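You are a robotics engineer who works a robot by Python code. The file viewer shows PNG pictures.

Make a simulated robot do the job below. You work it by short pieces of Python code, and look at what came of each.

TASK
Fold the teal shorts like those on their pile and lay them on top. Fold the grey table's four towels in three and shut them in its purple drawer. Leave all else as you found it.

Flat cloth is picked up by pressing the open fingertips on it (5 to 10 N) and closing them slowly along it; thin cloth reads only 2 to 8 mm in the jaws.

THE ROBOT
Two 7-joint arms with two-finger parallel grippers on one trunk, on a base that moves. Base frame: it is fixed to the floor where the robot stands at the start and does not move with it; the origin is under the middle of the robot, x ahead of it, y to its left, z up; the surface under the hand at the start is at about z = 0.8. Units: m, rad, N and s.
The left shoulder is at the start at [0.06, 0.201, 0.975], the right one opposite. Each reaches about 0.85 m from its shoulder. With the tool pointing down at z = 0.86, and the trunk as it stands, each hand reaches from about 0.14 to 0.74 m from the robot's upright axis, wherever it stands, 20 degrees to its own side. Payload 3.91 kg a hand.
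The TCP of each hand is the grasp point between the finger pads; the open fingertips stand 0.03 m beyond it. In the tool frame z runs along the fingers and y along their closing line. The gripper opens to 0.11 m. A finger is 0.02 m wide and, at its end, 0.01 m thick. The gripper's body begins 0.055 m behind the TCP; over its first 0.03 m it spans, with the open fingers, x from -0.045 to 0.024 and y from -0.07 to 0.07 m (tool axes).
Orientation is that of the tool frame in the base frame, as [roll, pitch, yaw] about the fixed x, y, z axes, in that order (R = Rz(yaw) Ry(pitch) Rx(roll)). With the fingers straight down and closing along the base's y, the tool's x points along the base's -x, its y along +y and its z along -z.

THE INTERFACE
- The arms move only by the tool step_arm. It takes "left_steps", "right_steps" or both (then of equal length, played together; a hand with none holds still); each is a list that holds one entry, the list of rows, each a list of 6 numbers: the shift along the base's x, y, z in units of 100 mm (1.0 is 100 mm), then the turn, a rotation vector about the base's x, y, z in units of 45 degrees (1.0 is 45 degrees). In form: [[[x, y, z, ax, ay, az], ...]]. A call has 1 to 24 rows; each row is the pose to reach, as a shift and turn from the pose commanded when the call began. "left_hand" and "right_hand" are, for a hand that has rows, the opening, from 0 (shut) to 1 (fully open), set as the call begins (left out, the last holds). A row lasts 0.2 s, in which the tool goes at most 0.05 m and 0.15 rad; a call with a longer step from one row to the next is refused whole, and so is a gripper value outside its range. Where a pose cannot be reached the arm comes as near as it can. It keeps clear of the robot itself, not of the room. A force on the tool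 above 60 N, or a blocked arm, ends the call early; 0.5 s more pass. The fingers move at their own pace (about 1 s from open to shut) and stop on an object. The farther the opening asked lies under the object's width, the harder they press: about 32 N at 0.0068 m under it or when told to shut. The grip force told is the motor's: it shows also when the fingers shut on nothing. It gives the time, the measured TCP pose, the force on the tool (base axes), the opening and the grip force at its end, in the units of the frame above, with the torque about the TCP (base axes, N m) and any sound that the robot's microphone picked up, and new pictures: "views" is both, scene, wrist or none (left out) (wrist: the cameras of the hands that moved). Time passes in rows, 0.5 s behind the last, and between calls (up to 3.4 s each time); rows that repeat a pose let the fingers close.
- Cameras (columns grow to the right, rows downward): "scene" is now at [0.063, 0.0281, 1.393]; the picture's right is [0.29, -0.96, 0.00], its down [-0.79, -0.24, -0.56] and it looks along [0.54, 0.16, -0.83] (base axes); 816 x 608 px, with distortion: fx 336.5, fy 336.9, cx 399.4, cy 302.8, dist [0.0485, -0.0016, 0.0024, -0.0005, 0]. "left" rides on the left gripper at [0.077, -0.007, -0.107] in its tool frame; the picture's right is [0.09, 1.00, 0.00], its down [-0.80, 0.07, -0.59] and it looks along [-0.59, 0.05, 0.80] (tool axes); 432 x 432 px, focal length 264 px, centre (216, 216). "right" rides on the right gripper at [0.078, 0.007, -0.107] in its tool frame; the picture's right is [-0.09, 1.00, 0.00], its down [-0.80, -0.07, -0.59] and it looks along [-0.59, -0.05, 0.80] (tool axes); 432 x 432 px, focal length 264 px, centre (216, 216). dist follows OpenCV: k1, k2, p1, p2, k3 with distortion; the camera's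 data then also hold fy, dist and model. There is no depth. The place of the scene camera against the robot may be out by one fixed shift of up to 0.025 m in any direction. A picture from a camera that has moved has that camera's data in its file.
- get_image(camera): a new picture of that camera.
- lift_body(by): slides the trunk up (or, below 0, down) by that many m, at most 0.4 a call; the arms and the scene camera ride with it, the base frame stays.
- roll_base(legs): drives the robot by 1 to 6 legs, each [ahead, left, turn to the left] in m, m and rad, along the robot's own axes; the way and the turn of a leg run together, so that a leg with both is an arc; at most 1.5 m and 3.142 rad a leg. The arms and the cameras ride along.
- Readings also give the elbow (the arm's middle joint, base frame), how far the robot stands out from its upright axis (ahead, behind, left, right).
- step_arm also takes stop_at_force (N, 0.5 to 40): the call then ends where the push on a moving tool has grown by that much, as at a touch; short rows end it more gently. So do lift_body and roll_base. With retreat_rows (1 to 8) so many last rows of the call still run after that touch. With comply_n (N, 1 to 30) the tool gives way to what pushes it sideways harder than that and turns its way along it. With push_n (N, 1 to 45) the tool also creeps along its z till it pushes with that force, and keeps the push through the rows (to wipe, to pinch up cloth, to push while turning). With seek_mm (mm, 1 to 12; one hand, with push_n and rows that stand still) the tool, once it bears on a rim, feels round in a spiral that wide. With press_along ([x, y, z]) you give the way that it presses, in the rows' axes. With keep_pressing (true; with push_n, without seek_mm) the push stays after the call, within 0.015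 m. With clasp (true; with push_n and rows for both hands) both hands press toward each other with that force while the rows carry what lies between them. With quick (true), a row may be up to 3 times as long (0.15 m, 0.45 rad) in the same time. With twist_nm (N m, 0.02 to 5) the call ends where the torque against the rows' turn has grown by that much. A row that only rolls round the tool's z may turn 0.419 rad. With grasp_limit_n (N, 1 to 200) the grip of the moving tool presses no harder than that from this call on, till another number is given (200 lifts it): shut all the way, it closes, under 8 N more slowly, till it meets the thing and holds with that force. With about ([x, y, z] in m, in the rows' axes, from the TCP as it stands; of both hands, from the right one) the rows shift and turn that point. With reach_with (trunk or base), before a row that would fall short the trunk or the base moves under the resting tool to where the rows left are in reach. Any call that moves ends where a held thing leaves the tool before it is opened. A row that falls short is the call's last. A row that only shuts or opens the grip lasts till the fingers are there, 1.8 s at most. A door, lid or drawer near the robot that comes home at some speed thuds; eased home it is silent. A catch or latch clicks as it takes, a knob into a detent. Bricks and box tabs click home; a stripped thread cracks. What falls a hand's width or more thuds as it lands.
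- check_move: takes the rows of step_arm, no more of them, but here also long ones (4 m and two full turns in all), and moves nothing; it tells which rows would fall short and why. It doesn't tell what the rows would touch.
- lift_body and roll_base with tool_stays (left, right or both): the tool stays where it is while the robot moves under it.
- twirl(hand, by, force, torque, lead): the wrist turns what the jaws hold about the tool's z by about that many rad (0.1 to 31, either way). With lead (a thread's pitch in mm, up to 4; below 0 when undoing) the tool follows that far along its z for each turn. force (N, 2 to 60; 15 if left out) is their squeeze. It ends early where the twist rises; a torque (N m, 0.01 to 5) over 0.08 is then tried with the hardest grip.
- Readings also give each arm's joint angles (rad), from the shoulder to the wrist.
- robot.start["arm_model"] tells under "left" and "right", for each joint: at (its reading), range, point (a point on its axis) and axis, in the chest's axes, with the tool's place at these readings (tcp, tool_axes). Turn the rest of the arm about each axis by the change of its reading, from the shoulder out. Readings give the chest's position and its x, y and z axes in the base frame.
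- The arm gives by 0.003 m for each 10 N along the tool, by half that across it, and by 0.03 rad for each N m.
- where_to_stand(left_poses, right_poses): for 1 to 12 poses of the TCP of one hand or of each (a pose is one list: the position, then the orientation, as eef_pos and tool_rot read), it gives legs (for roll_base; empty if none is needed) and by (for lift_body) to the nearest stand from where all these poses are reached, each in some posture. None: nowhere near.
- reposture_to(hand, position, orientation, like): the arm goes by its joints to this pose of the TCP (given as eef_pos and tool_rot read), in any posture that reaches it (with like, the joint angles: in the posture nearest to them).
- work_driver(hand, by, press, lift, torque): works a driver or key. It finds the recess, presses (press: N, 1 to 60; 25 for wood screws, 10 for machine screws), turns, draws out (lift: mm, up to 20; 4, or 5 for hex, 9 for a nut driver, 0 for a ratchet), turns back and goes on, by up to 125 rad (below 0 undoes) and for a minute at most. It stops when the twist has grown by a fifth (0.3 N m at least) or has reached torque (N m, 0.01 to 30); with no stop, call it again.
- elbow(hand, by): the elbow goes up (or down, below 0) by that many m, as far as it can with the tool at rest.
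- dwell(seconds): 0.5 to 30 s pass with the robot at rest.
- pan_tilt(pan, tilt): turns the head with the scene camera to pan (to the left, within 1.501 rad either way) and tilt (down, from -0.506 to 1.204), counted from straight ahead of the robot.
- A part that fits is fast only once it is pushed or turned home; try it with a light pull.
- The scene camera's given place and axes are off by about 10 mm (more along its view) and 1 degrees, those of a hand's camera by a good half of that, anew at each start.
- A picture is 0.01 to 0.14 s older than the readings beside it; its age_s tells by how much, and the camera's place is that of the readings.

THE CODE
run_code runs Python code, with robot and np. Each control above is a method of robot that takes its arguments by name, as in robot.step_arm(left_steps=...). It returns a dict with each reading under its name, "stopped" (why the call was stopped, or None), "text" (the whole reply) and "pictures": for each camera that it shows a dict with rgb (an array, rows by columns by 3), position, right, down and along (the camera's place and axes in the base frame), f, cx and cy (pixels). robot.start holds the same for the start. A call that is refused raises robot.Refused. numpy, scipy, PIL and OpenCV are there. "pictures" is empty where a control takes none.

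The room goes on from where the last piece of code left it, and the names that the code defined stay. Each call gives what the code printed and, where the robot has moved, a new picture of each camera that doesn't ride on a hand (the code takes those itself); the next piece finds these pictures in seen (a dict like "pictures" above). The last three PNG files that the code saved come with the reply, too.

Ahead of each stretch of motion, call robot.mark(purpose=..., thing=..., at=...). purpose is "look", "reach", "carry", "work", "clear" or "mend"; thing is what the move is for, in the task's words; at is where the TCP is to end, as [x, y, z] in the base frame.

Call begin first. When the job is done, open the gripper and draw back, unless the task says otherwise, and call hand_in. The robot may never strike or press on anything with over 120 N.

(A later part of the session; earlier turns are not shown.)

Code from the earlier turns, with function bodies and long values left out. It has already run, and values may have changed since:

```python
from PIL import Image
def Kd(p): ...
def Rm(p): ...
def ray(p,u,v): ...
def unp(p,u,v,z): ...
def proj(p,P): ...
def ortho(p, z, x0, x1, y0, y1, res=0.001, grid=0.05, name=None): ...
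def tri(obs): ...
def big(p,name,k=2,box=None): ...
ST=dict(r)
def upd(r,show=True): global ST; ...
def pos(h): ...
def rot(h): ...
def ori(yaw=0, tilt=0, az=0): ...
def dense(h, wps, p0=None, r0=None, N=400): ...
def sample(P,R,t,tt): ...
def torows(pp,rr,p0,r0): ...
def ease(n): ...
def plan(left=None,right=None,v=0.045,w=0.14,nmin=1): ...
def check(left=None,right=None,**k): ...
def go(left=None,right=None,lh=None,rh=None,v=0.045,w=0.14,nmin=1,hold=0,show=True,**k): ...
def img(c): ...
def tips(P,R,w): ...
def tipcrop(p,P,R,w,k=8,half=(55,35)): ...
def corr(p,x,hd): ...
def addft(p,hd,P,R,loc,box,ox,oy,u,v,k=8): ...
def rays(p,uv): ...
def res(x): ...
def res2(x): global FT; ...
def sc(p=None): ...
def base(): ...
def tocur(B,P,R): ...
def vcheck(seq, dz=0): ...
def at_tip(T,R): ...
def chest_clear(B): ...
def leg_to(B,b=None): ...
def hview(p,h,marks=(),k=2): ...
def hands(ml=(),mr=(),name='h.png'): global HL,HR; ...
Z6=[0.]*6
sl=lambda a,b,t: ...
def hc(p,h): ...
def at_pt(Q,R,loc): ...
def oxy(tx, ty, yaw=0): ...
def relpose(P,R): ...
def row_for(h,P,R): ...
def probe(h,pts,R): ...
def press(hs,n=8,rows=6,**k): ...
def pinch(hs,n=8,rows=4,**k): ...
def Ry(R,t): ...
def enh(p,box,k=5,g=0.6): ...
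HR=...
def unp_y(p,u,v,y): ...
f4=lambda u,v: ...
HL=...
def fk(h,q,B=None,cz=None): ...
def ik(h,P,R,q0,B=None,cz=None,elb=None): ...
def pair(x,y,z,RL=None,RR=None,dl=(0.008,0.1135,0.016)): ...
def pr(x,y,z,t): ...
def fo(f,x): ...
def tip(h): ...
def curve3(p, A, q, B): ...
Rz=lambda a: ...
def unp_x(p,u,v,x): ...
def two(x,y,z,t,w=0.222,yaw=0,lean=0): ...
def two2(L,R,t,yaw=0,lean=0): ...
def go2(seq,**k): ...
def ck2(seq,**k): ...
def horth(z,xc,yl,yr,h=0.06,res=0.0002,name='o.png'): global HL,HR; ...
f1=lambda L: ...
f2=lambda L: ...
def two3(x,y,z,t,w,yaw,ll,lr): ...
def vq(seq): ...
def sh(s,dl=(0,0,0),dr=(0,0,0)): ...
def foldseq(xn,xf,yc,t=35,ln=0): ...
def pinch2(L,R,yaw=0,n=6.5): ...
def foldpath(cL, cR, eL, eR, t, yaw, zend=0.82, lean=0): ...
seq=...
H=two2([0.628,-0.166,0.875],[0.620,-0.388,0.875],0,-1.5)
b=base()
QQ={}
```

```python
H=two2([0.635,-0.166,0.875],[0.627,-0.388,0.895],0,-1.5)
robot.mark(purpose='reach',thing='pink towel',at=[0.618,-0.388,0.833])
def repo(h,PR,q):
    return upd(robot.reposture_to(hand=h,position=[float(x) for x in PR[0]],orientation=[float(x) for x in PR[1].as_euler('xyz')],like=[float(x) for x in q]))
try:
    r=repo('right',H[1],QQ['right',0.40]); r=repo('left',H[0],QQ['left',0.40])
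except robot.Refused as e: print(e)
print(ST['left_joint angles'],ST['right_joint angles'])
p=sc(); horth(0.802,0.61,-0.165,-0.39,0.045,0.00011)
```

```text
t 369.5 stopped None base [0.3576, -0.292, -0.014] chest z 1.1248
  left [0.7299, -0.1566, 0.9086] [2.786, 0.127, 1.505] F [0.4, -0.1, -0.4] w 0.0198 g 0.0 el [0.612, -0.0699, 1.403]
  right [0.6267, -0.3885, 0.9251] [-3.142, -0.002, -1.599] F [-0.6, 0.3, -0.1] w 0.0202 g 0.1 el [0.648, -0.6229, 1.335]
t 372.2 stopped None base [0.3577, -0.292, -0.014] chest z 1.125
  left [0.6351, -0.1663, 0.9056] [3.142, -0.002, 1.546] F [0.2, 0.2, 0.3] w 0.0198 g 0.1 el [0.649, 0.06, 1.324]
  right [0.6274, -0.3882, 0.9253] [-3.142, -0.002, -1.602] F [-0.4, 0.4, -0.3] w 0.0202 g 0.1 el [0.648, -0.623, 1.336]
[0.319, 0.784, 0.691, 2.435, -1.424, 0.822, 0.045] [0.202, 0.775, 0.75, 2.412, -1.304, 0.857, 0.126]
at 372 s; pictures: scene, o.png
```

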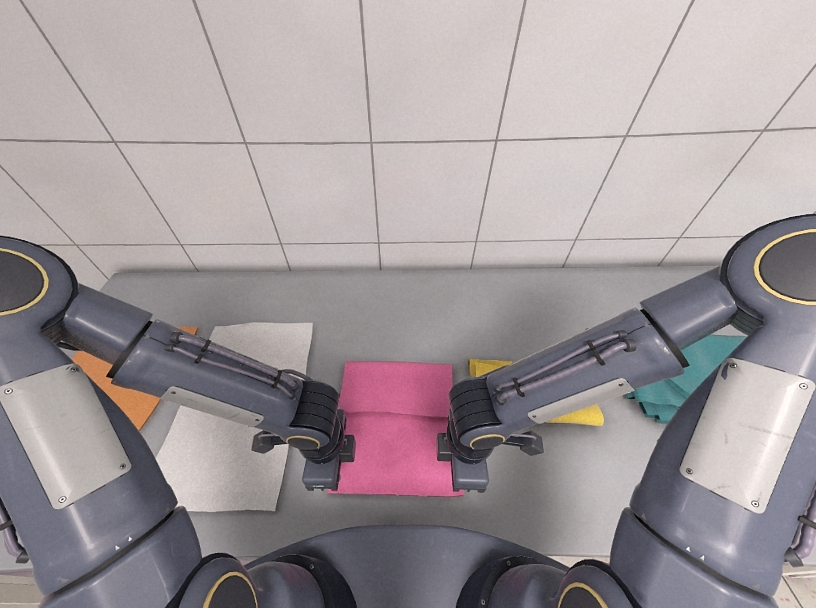

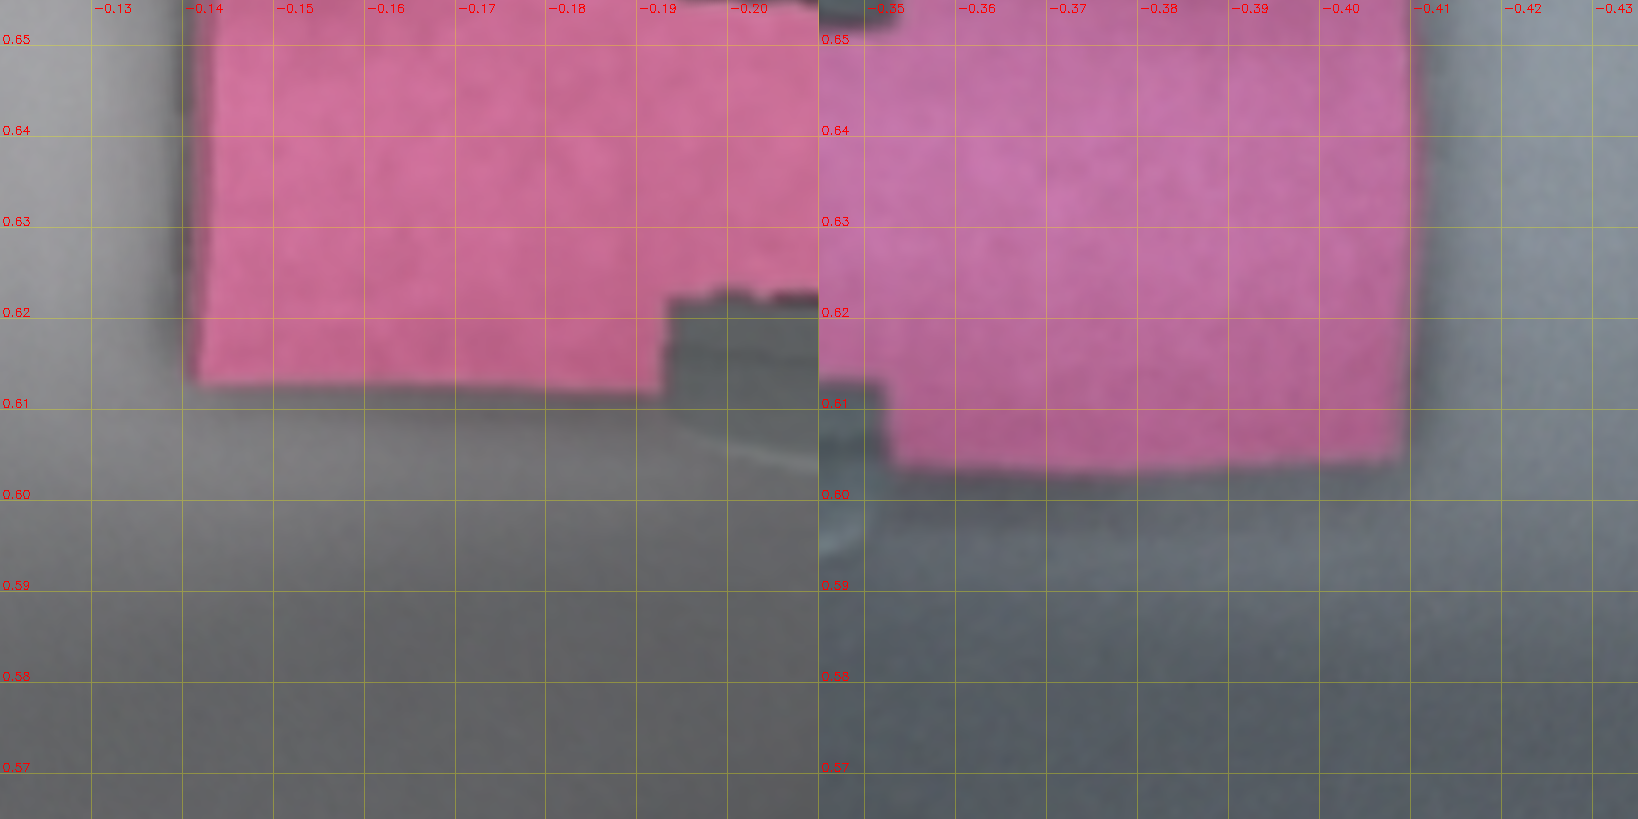

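```python
def pinch2(L,R,yaw=0,n=6.5,op=0.035):
    s=two2([L[0],L[1],0.807],[R[0],R[1],0.807],0,yaw)
    if not ck2([s]): return None
    k=dict(lh=op/0.11,rh=op/0.11) if abs(ST['left_gripper_width']-op)>0.003 else {}
    go2([s],v=0.035,show=False,**k); press(['left','right'],n,3); return pinch(['left','right'],n,2)
r=pinch2((0.6265,-0.164),(0.618,-0.386),-1.5)
hands(name='h0.png')
if min(ST['left_gripper_width'],ST['right_gripper_width'])>0.002:
    seq=foldpath(0.744,0.734,(0.848,-0.169),(0.838,-0.388),-35,-2,zend=0.826)
    robot.mark(purpose='work',thing='pink towel',at=[float(x) for x in seq[-1][1][0]])
    if ck2(seq,v=0.03):
        r=go2(seq,v=0.03)
p=sc(); hands(); o=ortho(p,0.81,0.65,1.0,-0.5,-0.05,0.0005,0.05,'o.png')
```

```text
n 2 every row is in reach
t 374.2 stopped None base [0.3576, -0.292, -0.014] chest z 1.1245
  left [0.6256, -0.1643, 0.8335] [3.14, -0.002, 1.545] F [0.6, 0.5, 5.9] w 0.0349 g 0.2 el [0.701, 0.047, 1.255]
  right [0.6172, -0.3856, 0.8335] [-3.138, -0.002, -1.593] F [-0.6, 0.2, 5.5] w 0.0352 g 0.0 el [0.715, -0.59, 1.252]
  ! left joints allow a turn about the tool's z of: [3.84, -0.698]
  ! right joints allow a turn about the tool's z of: [0.524, -3.84]
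t 375.3 stopped None base [0.3577, -0.292, -0.014] chest z 1.1244
  left [0.626, -0.1647, 0.8338] [3.138, 0.0, 1.545] F [1.3, -0.4, 6.8] w 0.0042 g 32.4 el [0.701, 0.047, 1.255]
  right [0.6179, -0.3849, 0.8337] [-3.136, 0.002, -1.592] F [-0.1, 1.6, 7.5] w 0.0032 g 32.0 el [0.714, -0.59, 1.252]
  ! left joints allow a turn about the tool's z of: [3.84, -0.698]
  ! right joints allow a turn about the tool's z of: [0.524, -3.84]
n 13 every row is in reach
t 378.4 stopped None base [0.3576, -0.292, -0.014] chest z 1.1248
  left [0.8653, -0.1695, 0.8493] [-2.532, 0.002, 1.536] F [0.2, -1.7, 1.4] w 0.0038 g 31.7 el [0.749, -0.012, 1.154]
  right [0.8545, -0.3895, 0.8488] [2.531, 0.003, -1.6] F [-0.1, 1.4, 0.6] w 0.0026 g 32.4 el [0.746, -0.568, 1.15]
  ! left joints allow a turn about the tool's z of: [2.094, -4.712]
  ! right joints allow a turn about the tool's z of: [4.712, -2.094]
at 378 s; pictures: scene, h0.png, h.png, o.png
```

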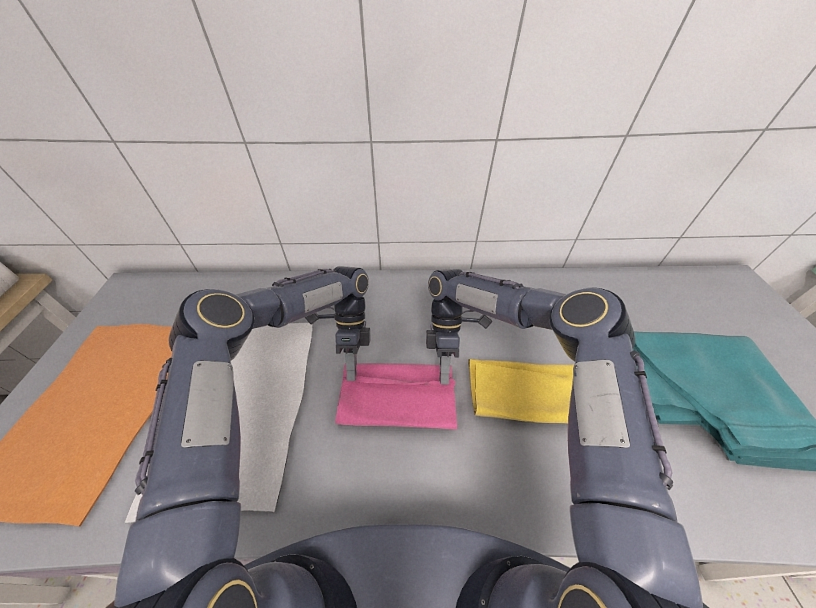

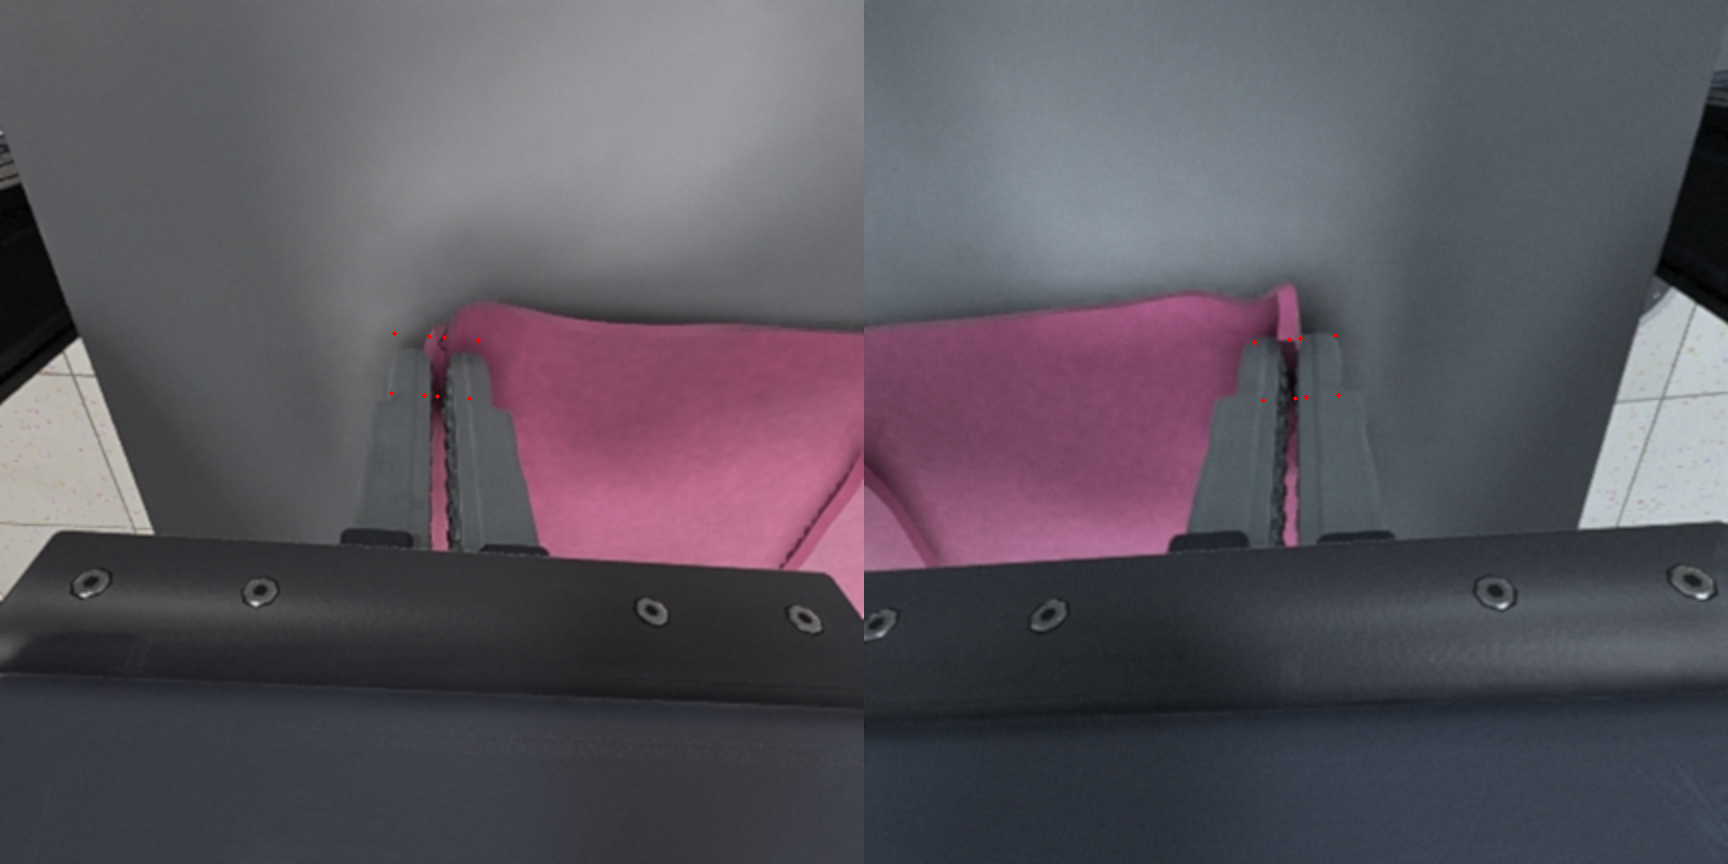

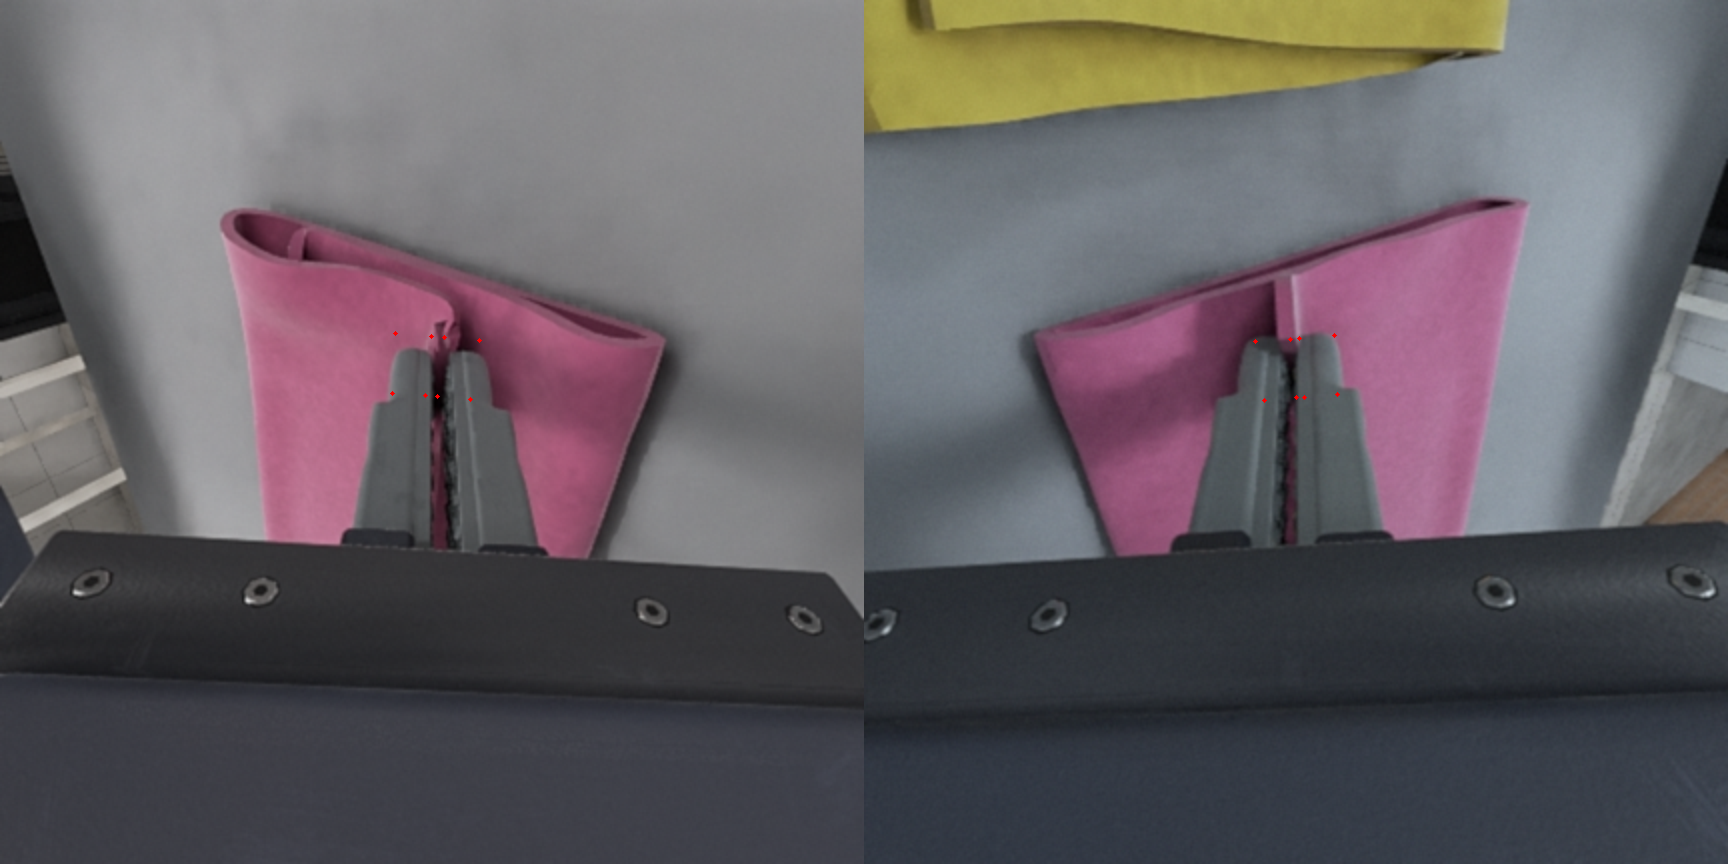

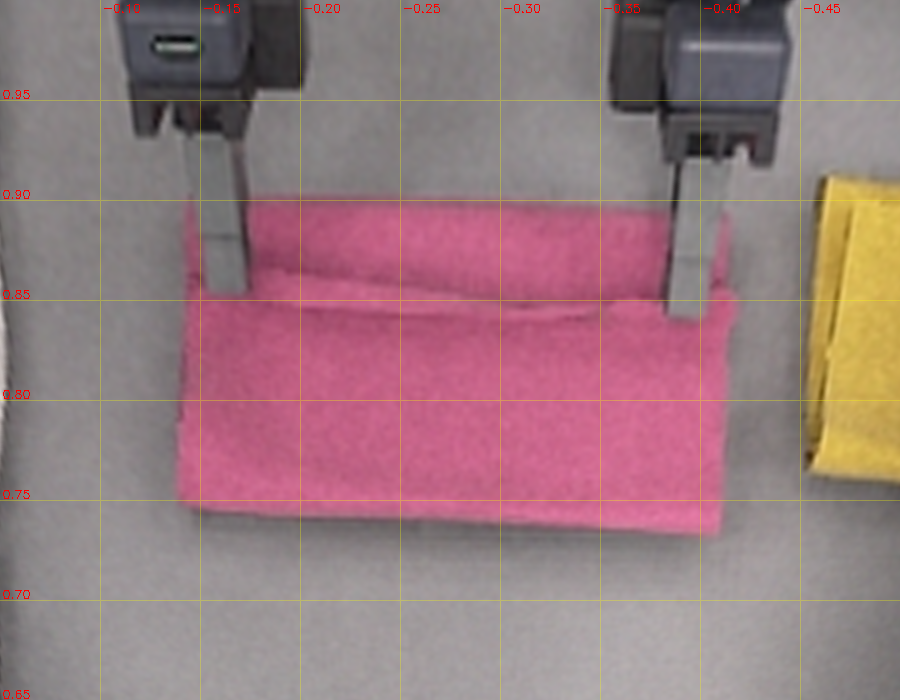

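```python
def release2(dx,t,yaw,up=0.875):
    L,R=tip('left'),tip('right'); s=np.sign(dx)
    seq=[two2(L+[s*0.028,-0.001,0.002],R+[s*0.028,0.001,0.002],t*0.95,yaw),two2(L+[s*0.052,0,0.016],R+[s*0.052,0,0.016],t*0.8,yaw),two2([L[0]+dx,L[1],up],[R[0]+dx,R[1],up],t*0.45,yaw)]
    if not ck2(seq,v=0.025): return
    upd(robot.step_arm(left_steps=[[Z6]],right_steps=[[Z6]],left_hand=0.18,right_hand=0.18),False)
    return go2(seq,v=0.025)
robot.mark(purpose='clear',thing='pink towel',at=[0.93,-0.388,0.905])
r=release2(0.085,-35,-2)
p=sc(); hands(); o=ortho(p,0.81,0.55,1.1,-0.5,0.3,0.0006,0.05,'o.png')
```

```text
n 6 every row is in reach
t 380.8 stopped None base [0.3576, -0.292, -0.014] chest z 1.1268
  left [0.9416, -0.1694, 0.9033] [-2.862, 0.0, 1.534] F [0.3, 0.5, 1.0] w 0.0198 g 0.1 el [0.743, -0.014, 1.197]
  right [0.9311, -0.3891, 0.9035] [2.869, 0.0, -1.609] F [-0.4, 0.1, -0.2] w 0.0195 g 0.1 el [0.74, -0.564, 1.197]
  ! left joints allow a turn about the tool's z of: [1.92, -4.712]
  ! right joints allow a turn about the tool's z of: [4.538, -2.094]
at 381 s; pictures: scene, h.png, o.png
```

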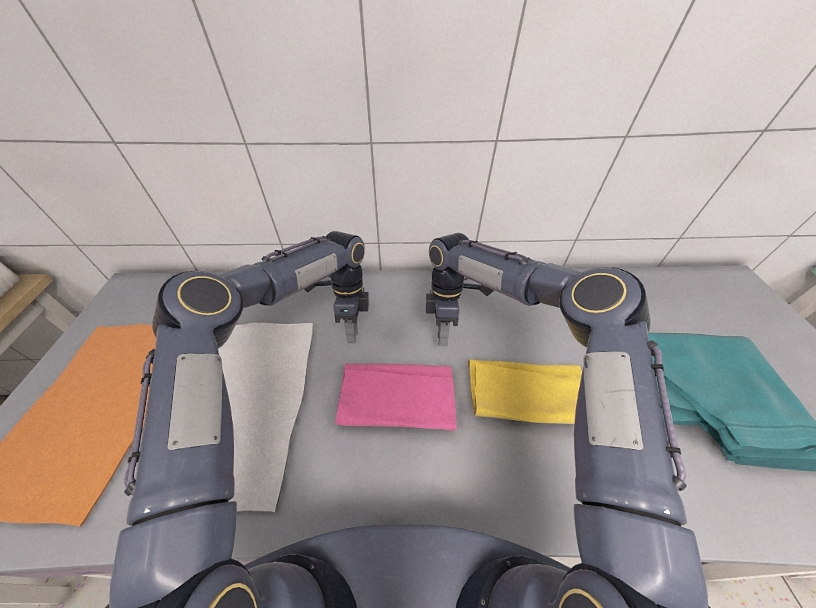

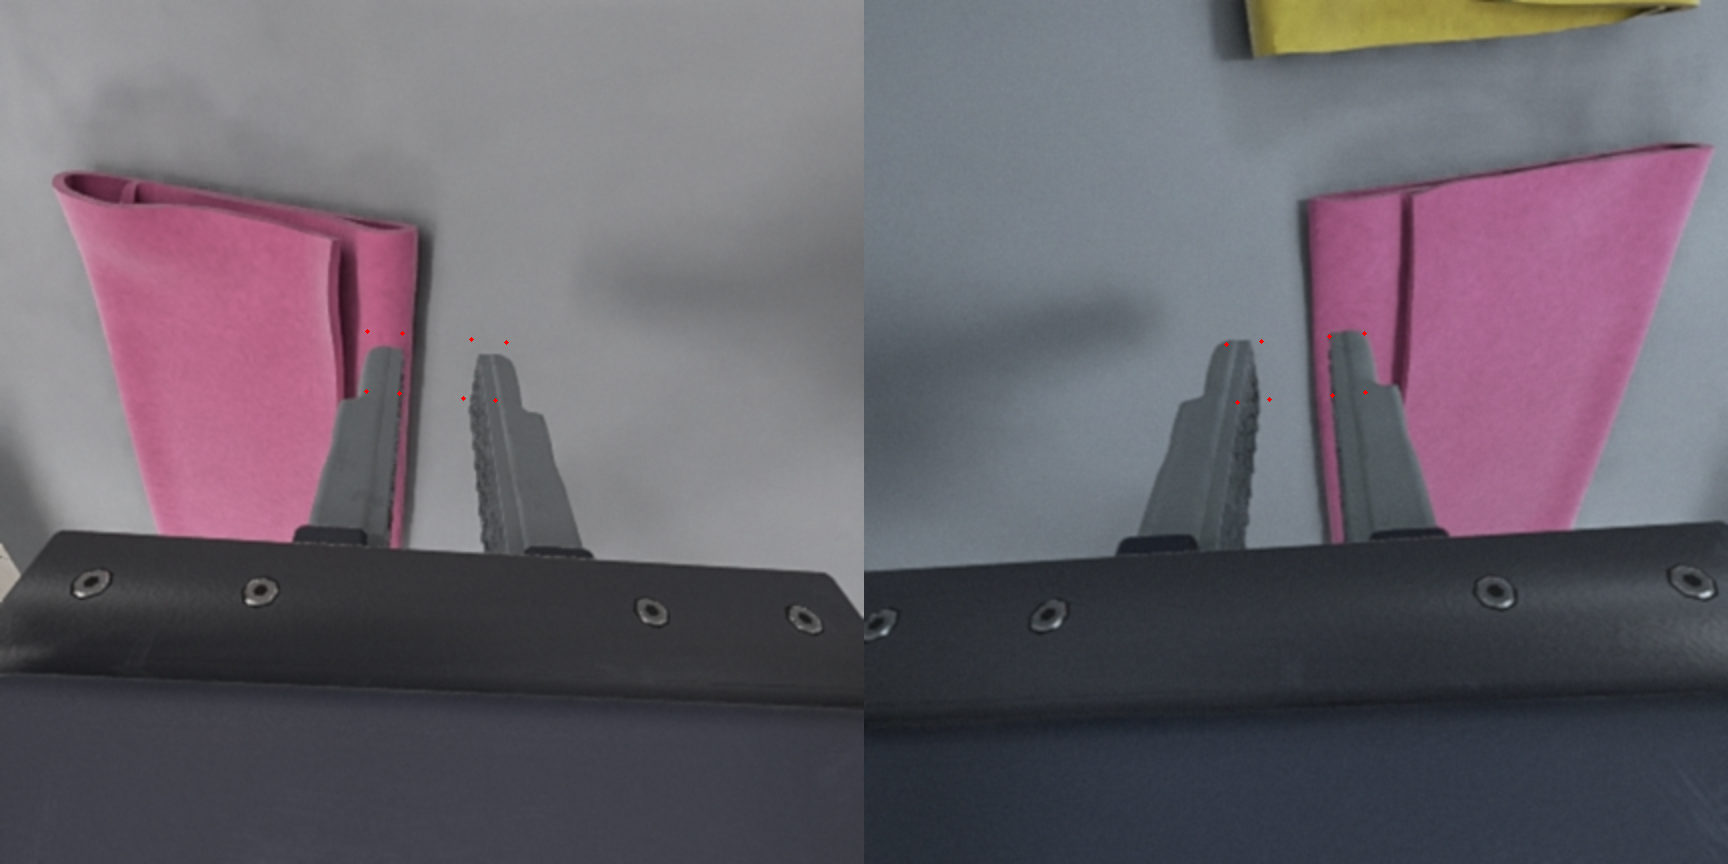

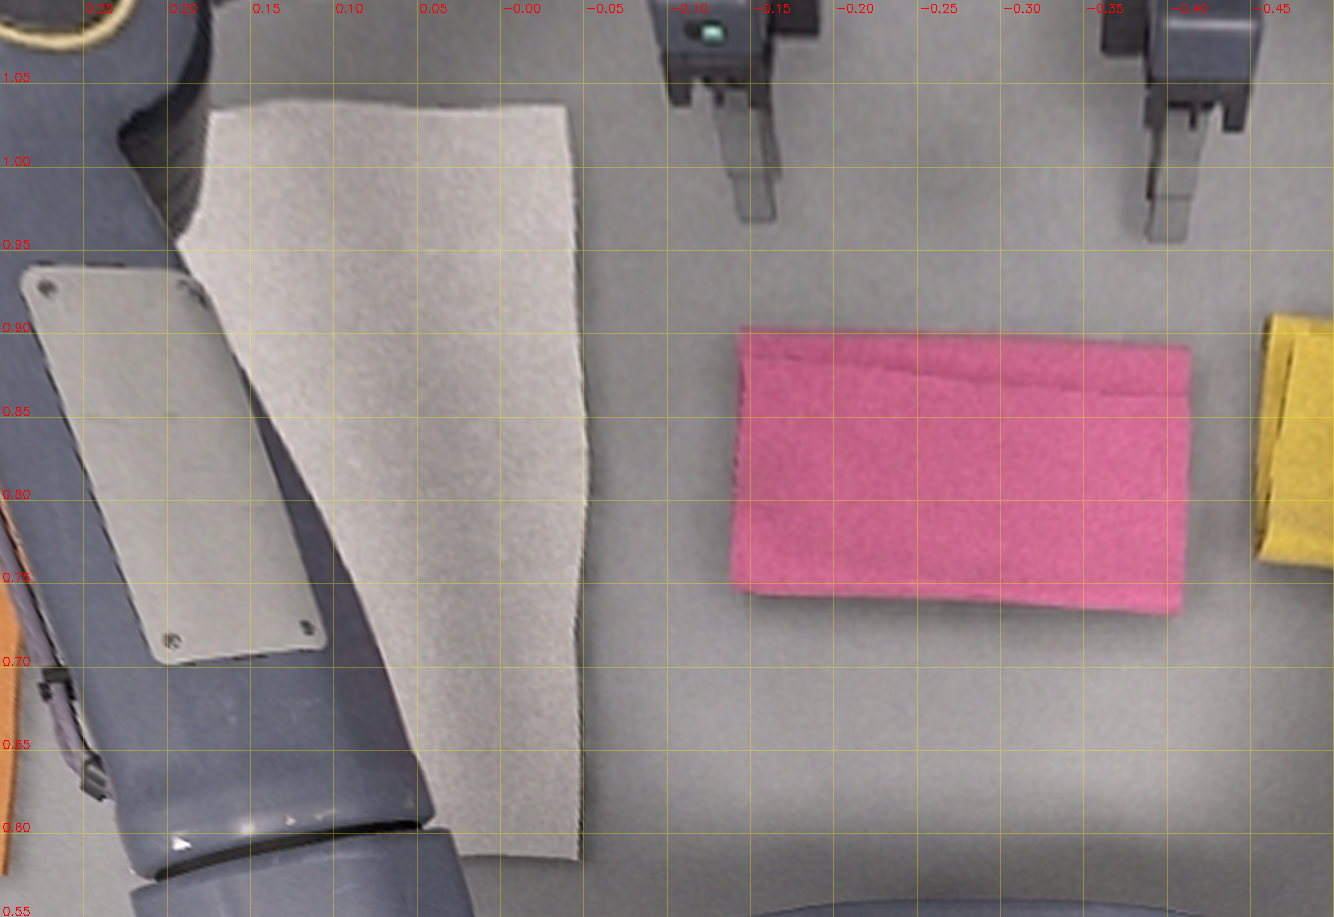

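```python
robot.mark(purpose='reach',thing='white towel',at=[1.022,-0.02,0.833])
b=base()
r=go2([two(1.015,b[1]-0.008,0.865,0,yaw=-0.8)],lh=0.035/0.11,rh=0.035/0.11,show=False)
r=upd(robot.roll_base(legs=[leg_to((0.355,0.088,0))]))
p=sc(); horth(0.802,1.03,0.205,-0.02,0.045,0.00011); ortho(p,0.803,0.52,1.1,-0.15,0.6,0.0007,0.05,'s2.png');
```

```text
t 384.9 stopped None base [0.3561, 0.0912, -0.007] chest z 1.1249
  left [1.0126, 0.1941, 0.8953] [3.14, -0.005, 1.559] F [0.7, 0.6, 0.8] w 0.0349 g 0.0 el [0.746, 0.34, 1.184]
  right [1.0109, -0.028, 0.895] [-3.142, 0.0, -1.578] F [-0.6, 0.1, -0.1] w 0.0346 g 0.0 el [0.743, -0.172, 1.183]
at 385 s; pictures: scene, o.png, s2.png
```

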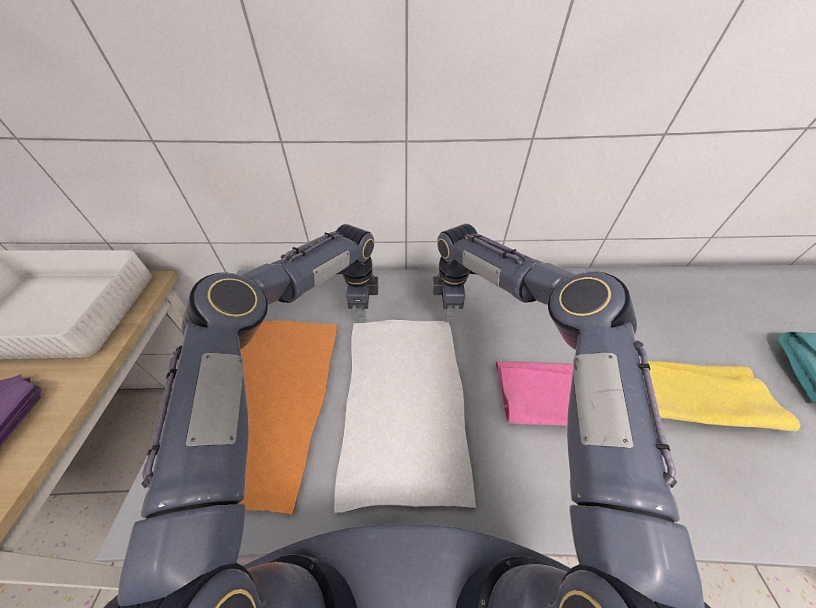

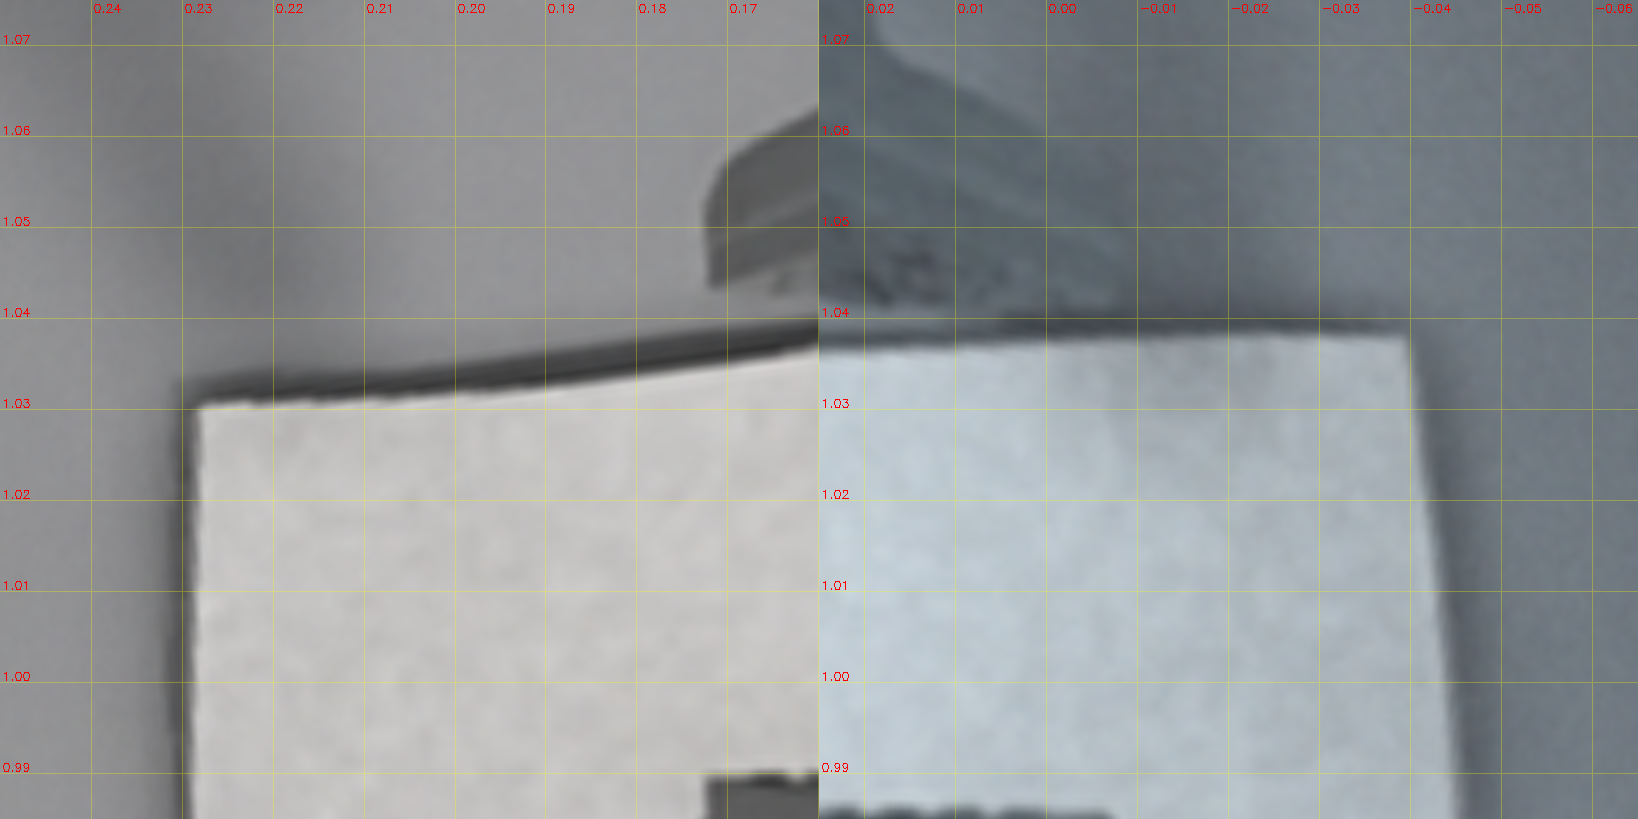

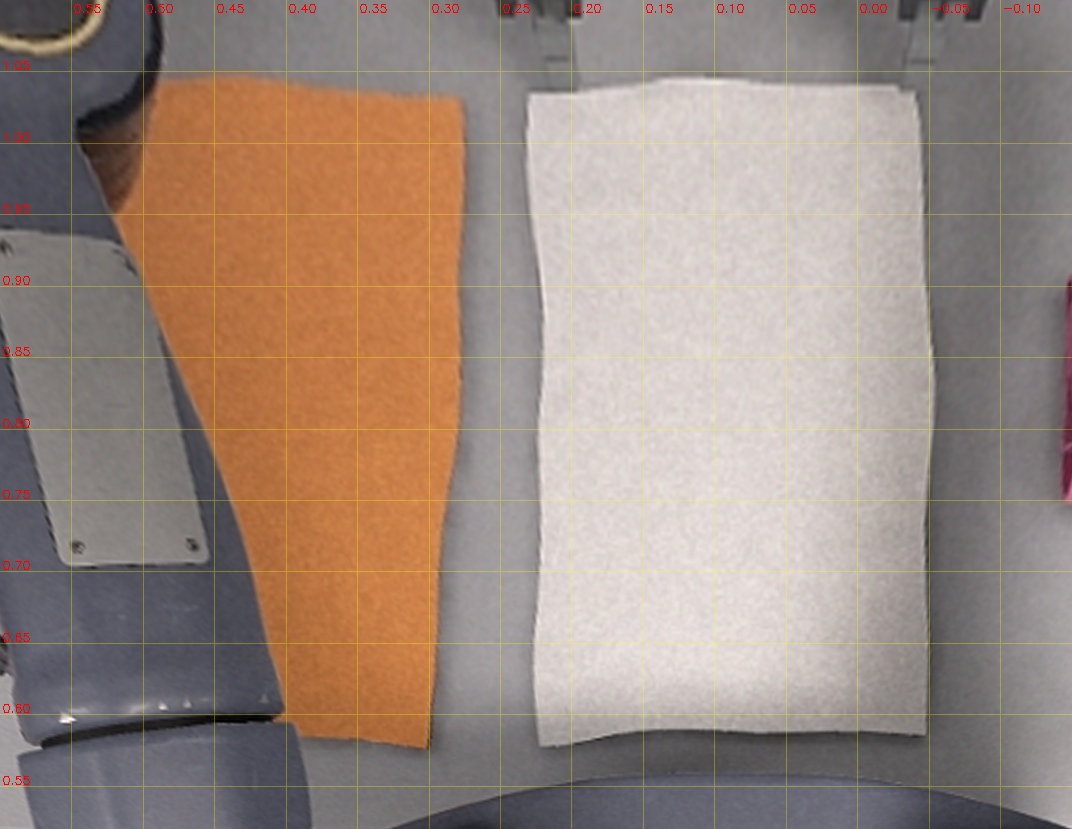

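```python
r=pinch2((1.018,0.205),(1.0245,-0.017),1.5)
hands(name='h0.png')
if min(ST['left_gripper_width'],ST['right_gripper_width'])>0.002:
    seq=foldpath(0.896,0.903,(0.787,0.1965),(0.794,-0.0225),32,1.0)
    robot.mark(purpose='work',thing='white towel',at=[float(x) for x in seq[-1][1][0]])
    if ck2(seq,v=0.03):
        r=go2(seq,v=0.03)
p=sc(); hands(); o=ortho(p,0.805,0.55,1.0,-0.15,0.3,0.0005,0.05,'o.png')
```

```text
n 2 every row is in reach
t 387.0 stopped None base [0.3562, 0.0911, -0.007] chest z 1.1252
  left [1.0182, 0.205, 0.8331] [-3.138, 0.003, 1.594] F [0.2, 0.3, 7.1] w 0.0349 g 0.1 el [0.751, 0.333, 1.144]
  right [1.0247, -0.017, 0.8335] [3.142, 0.002, -1.548] F [-1.3, 0.6, 7.0] w 0.0349 g 0.5 el [0.752, -0.142, 1.134]
  ! left joints allow a turn about the tool's z of: [1.92, -4.189]
  ! right joints allow a turn about the tool's z of: [4.363, -1.745]
t 387.9 stopped None base [0.3561, 0.0911, -0.007] chest z 1.1249
  left [1.0174, 0.2043, 0.8334] [-3.136, 0.003, 1.594] F [-0.9, -0.6, 6.0] w 0.0038 g 32.0 el [0.751, 0.333, 1.144]
  right [1.0239, -0.0165, 0.8336] [3.138, 0.004, -1.548] F [-2.8, 1.6, 7.6] w 0.0038 g 32.3 el [0.752, -0.142, 1.134]
  ! left joints allow a turn about the tool's z of: [1.92, -4.189]
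  ! right joints allow a turn about the tool's z of: [4.363, -1.745]
n 14 every row is in reach
t 391.2 stopped None base [0.3562, 0.0911, -0.007] chest z 1.1247
  left [0.7713, 0.1965, 0.8431] [2.581, 0.0, 1.593] F [0.4, -0.3, 0.1] w 0.0032 g 32.3 el [0.712, 0.387, 1.258]
  right [0.7783, -0.0235, 0.8426] [-2.578, -0.007, -1.55] F [-0.2, 0.5, -0.5] w 0.0029 g 32.0 el [0.708, -0.225, 1.253]
  ! left joints allow a turn about the tool's z of: [4.712, -3.316]
  ! right joints allow a turn about the tool's z of: [3.491, -4.538]
at 391 s; pictures: scene, h0.png, h.png, o.png
```

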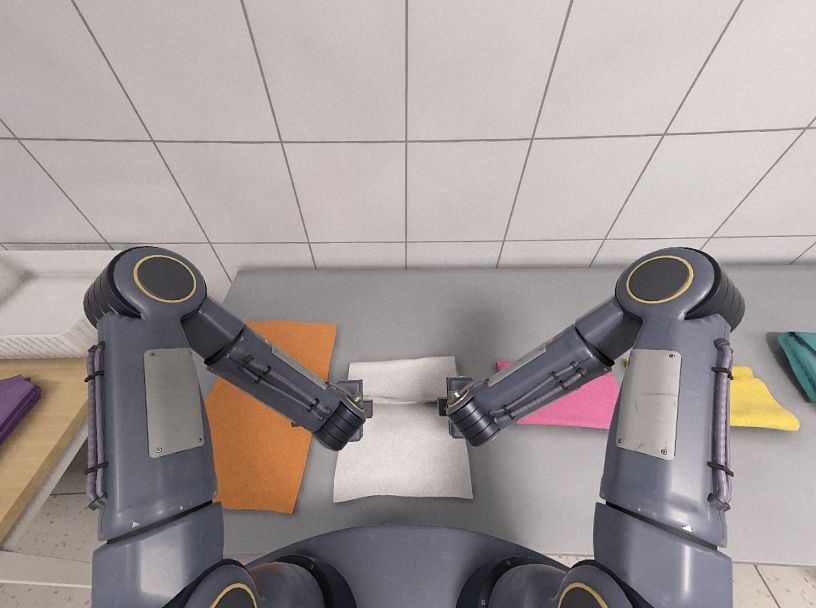

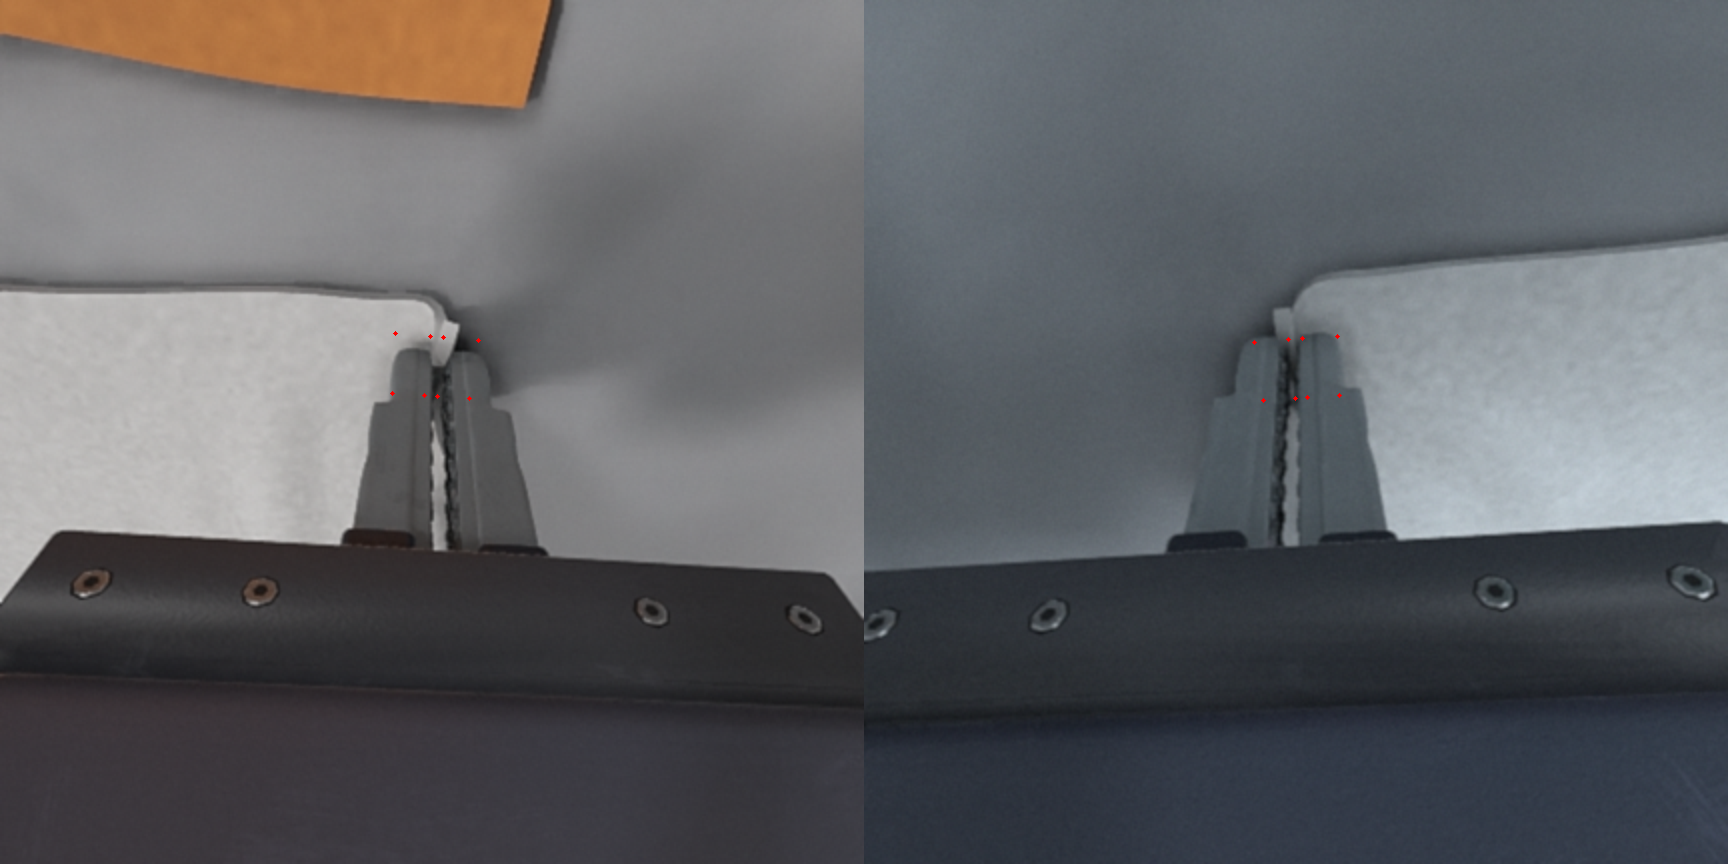

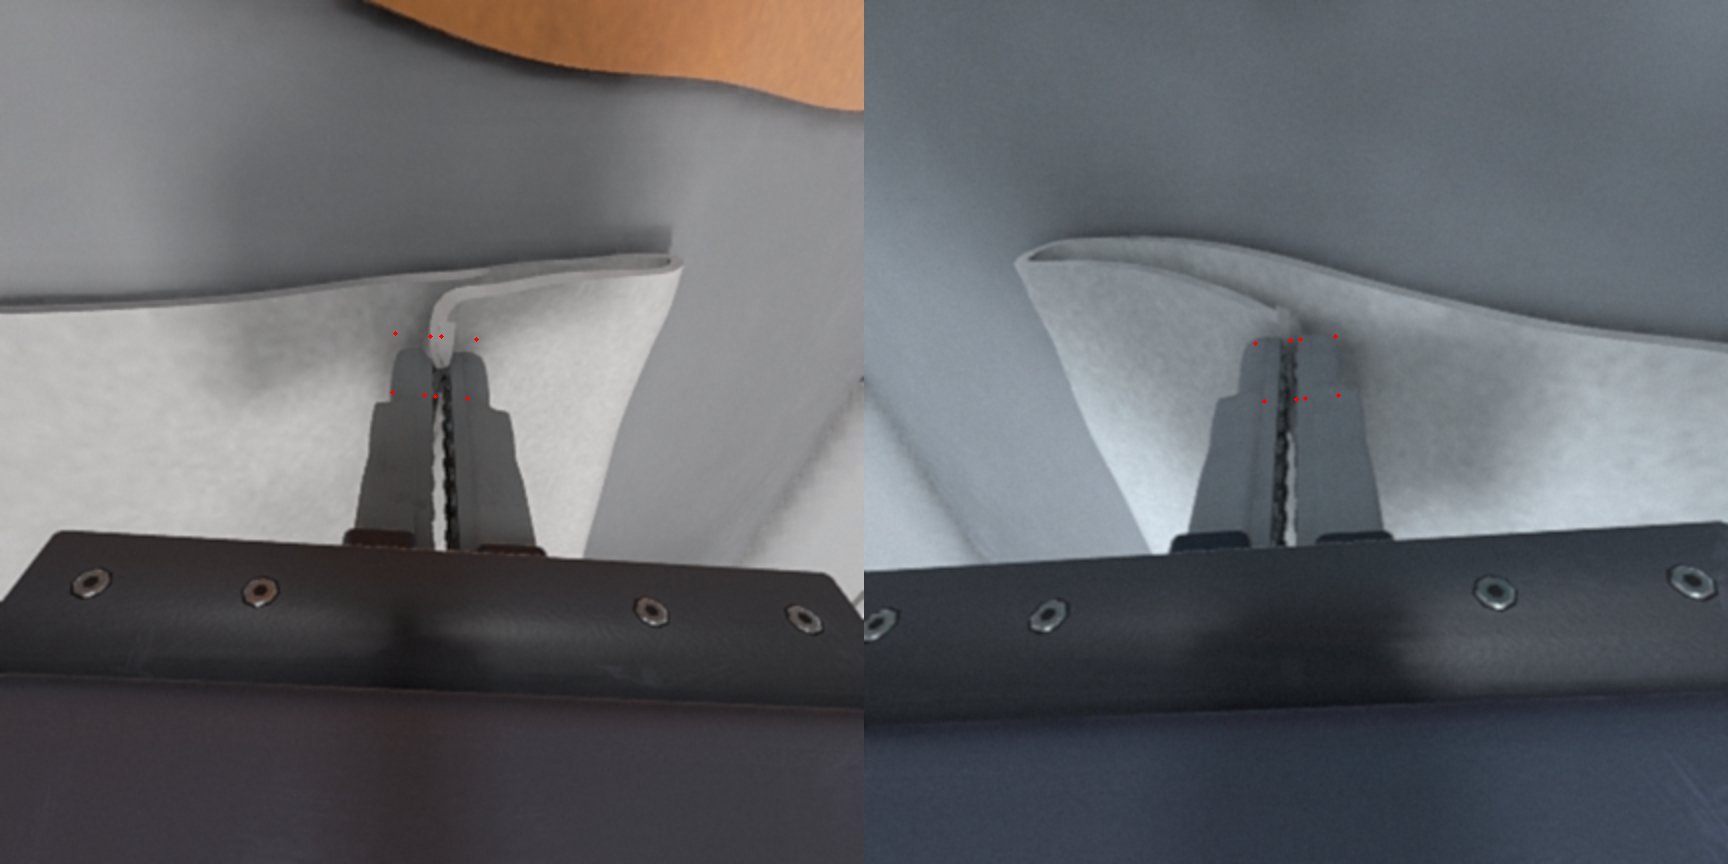

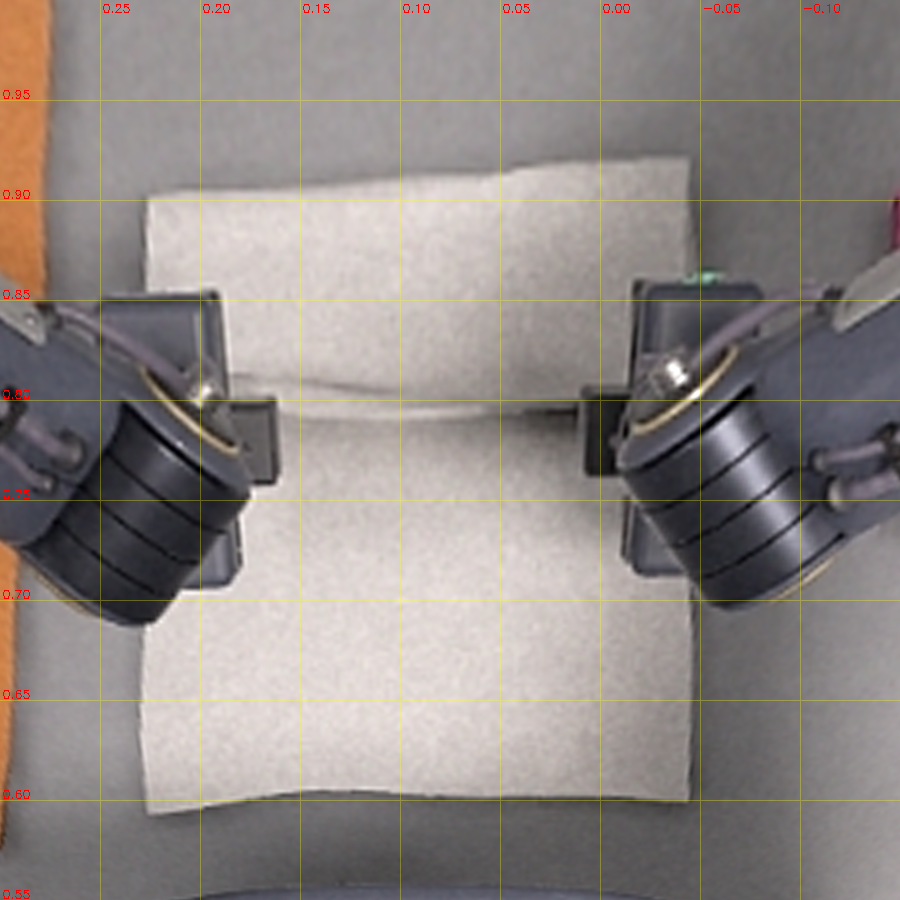

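```python
r=go2([two2([0.774,0.1975,0.82],[0.770,-0.0225,0.82],32,0)],v=0.015,show=False)
robot.mark(purpose='clear',thing='white towel',at=[0.68,-0.0225,0.88])
r=release2(-0.08,32,0,up=0.858)
p=sc(); hands(); o=ortho(p,0.805,0.55,1.0,-0.15,0.3,0.0005,0.05,'o.png')
Image.fromarray(np.hstack([ortho(hc(HL,'left'),0.804,0.57,0.93,0.11,0.27,0.0004,0.02),ortho(hc(HR,'right'),0.804,0.57,0.93,-0.09,0.07,0.0004,0.02)])).save('s2.png')
```

```text
n 6 every row is in reach
t 395.1 stopped None base [0.3562, 0.0911, -0.007] chest z 1.1247
  left [0.6855, 0.1975, 0.8869] [2.897, -0.005, 1.566] F [0.2, 0.2, 0.2] w 0.0192 g 0.0 el [0.666, 0.388, 1.331]
  right [0.6817, -0.023, 0.8866] [-2.888, 0.002, -1.567] F [-0.4, 0.4, -0.4] w 0.0198 g 0.1 el [0.667, -0.225, 1.321]
  ! left joints allow a turn about the tool's z of: [4.712, -2.793]
  ! right joints allow a turn about the tool's z of: [2.793, -4.712]
at 395 s; pictures: scene, h.png, o.png, s2.png
```

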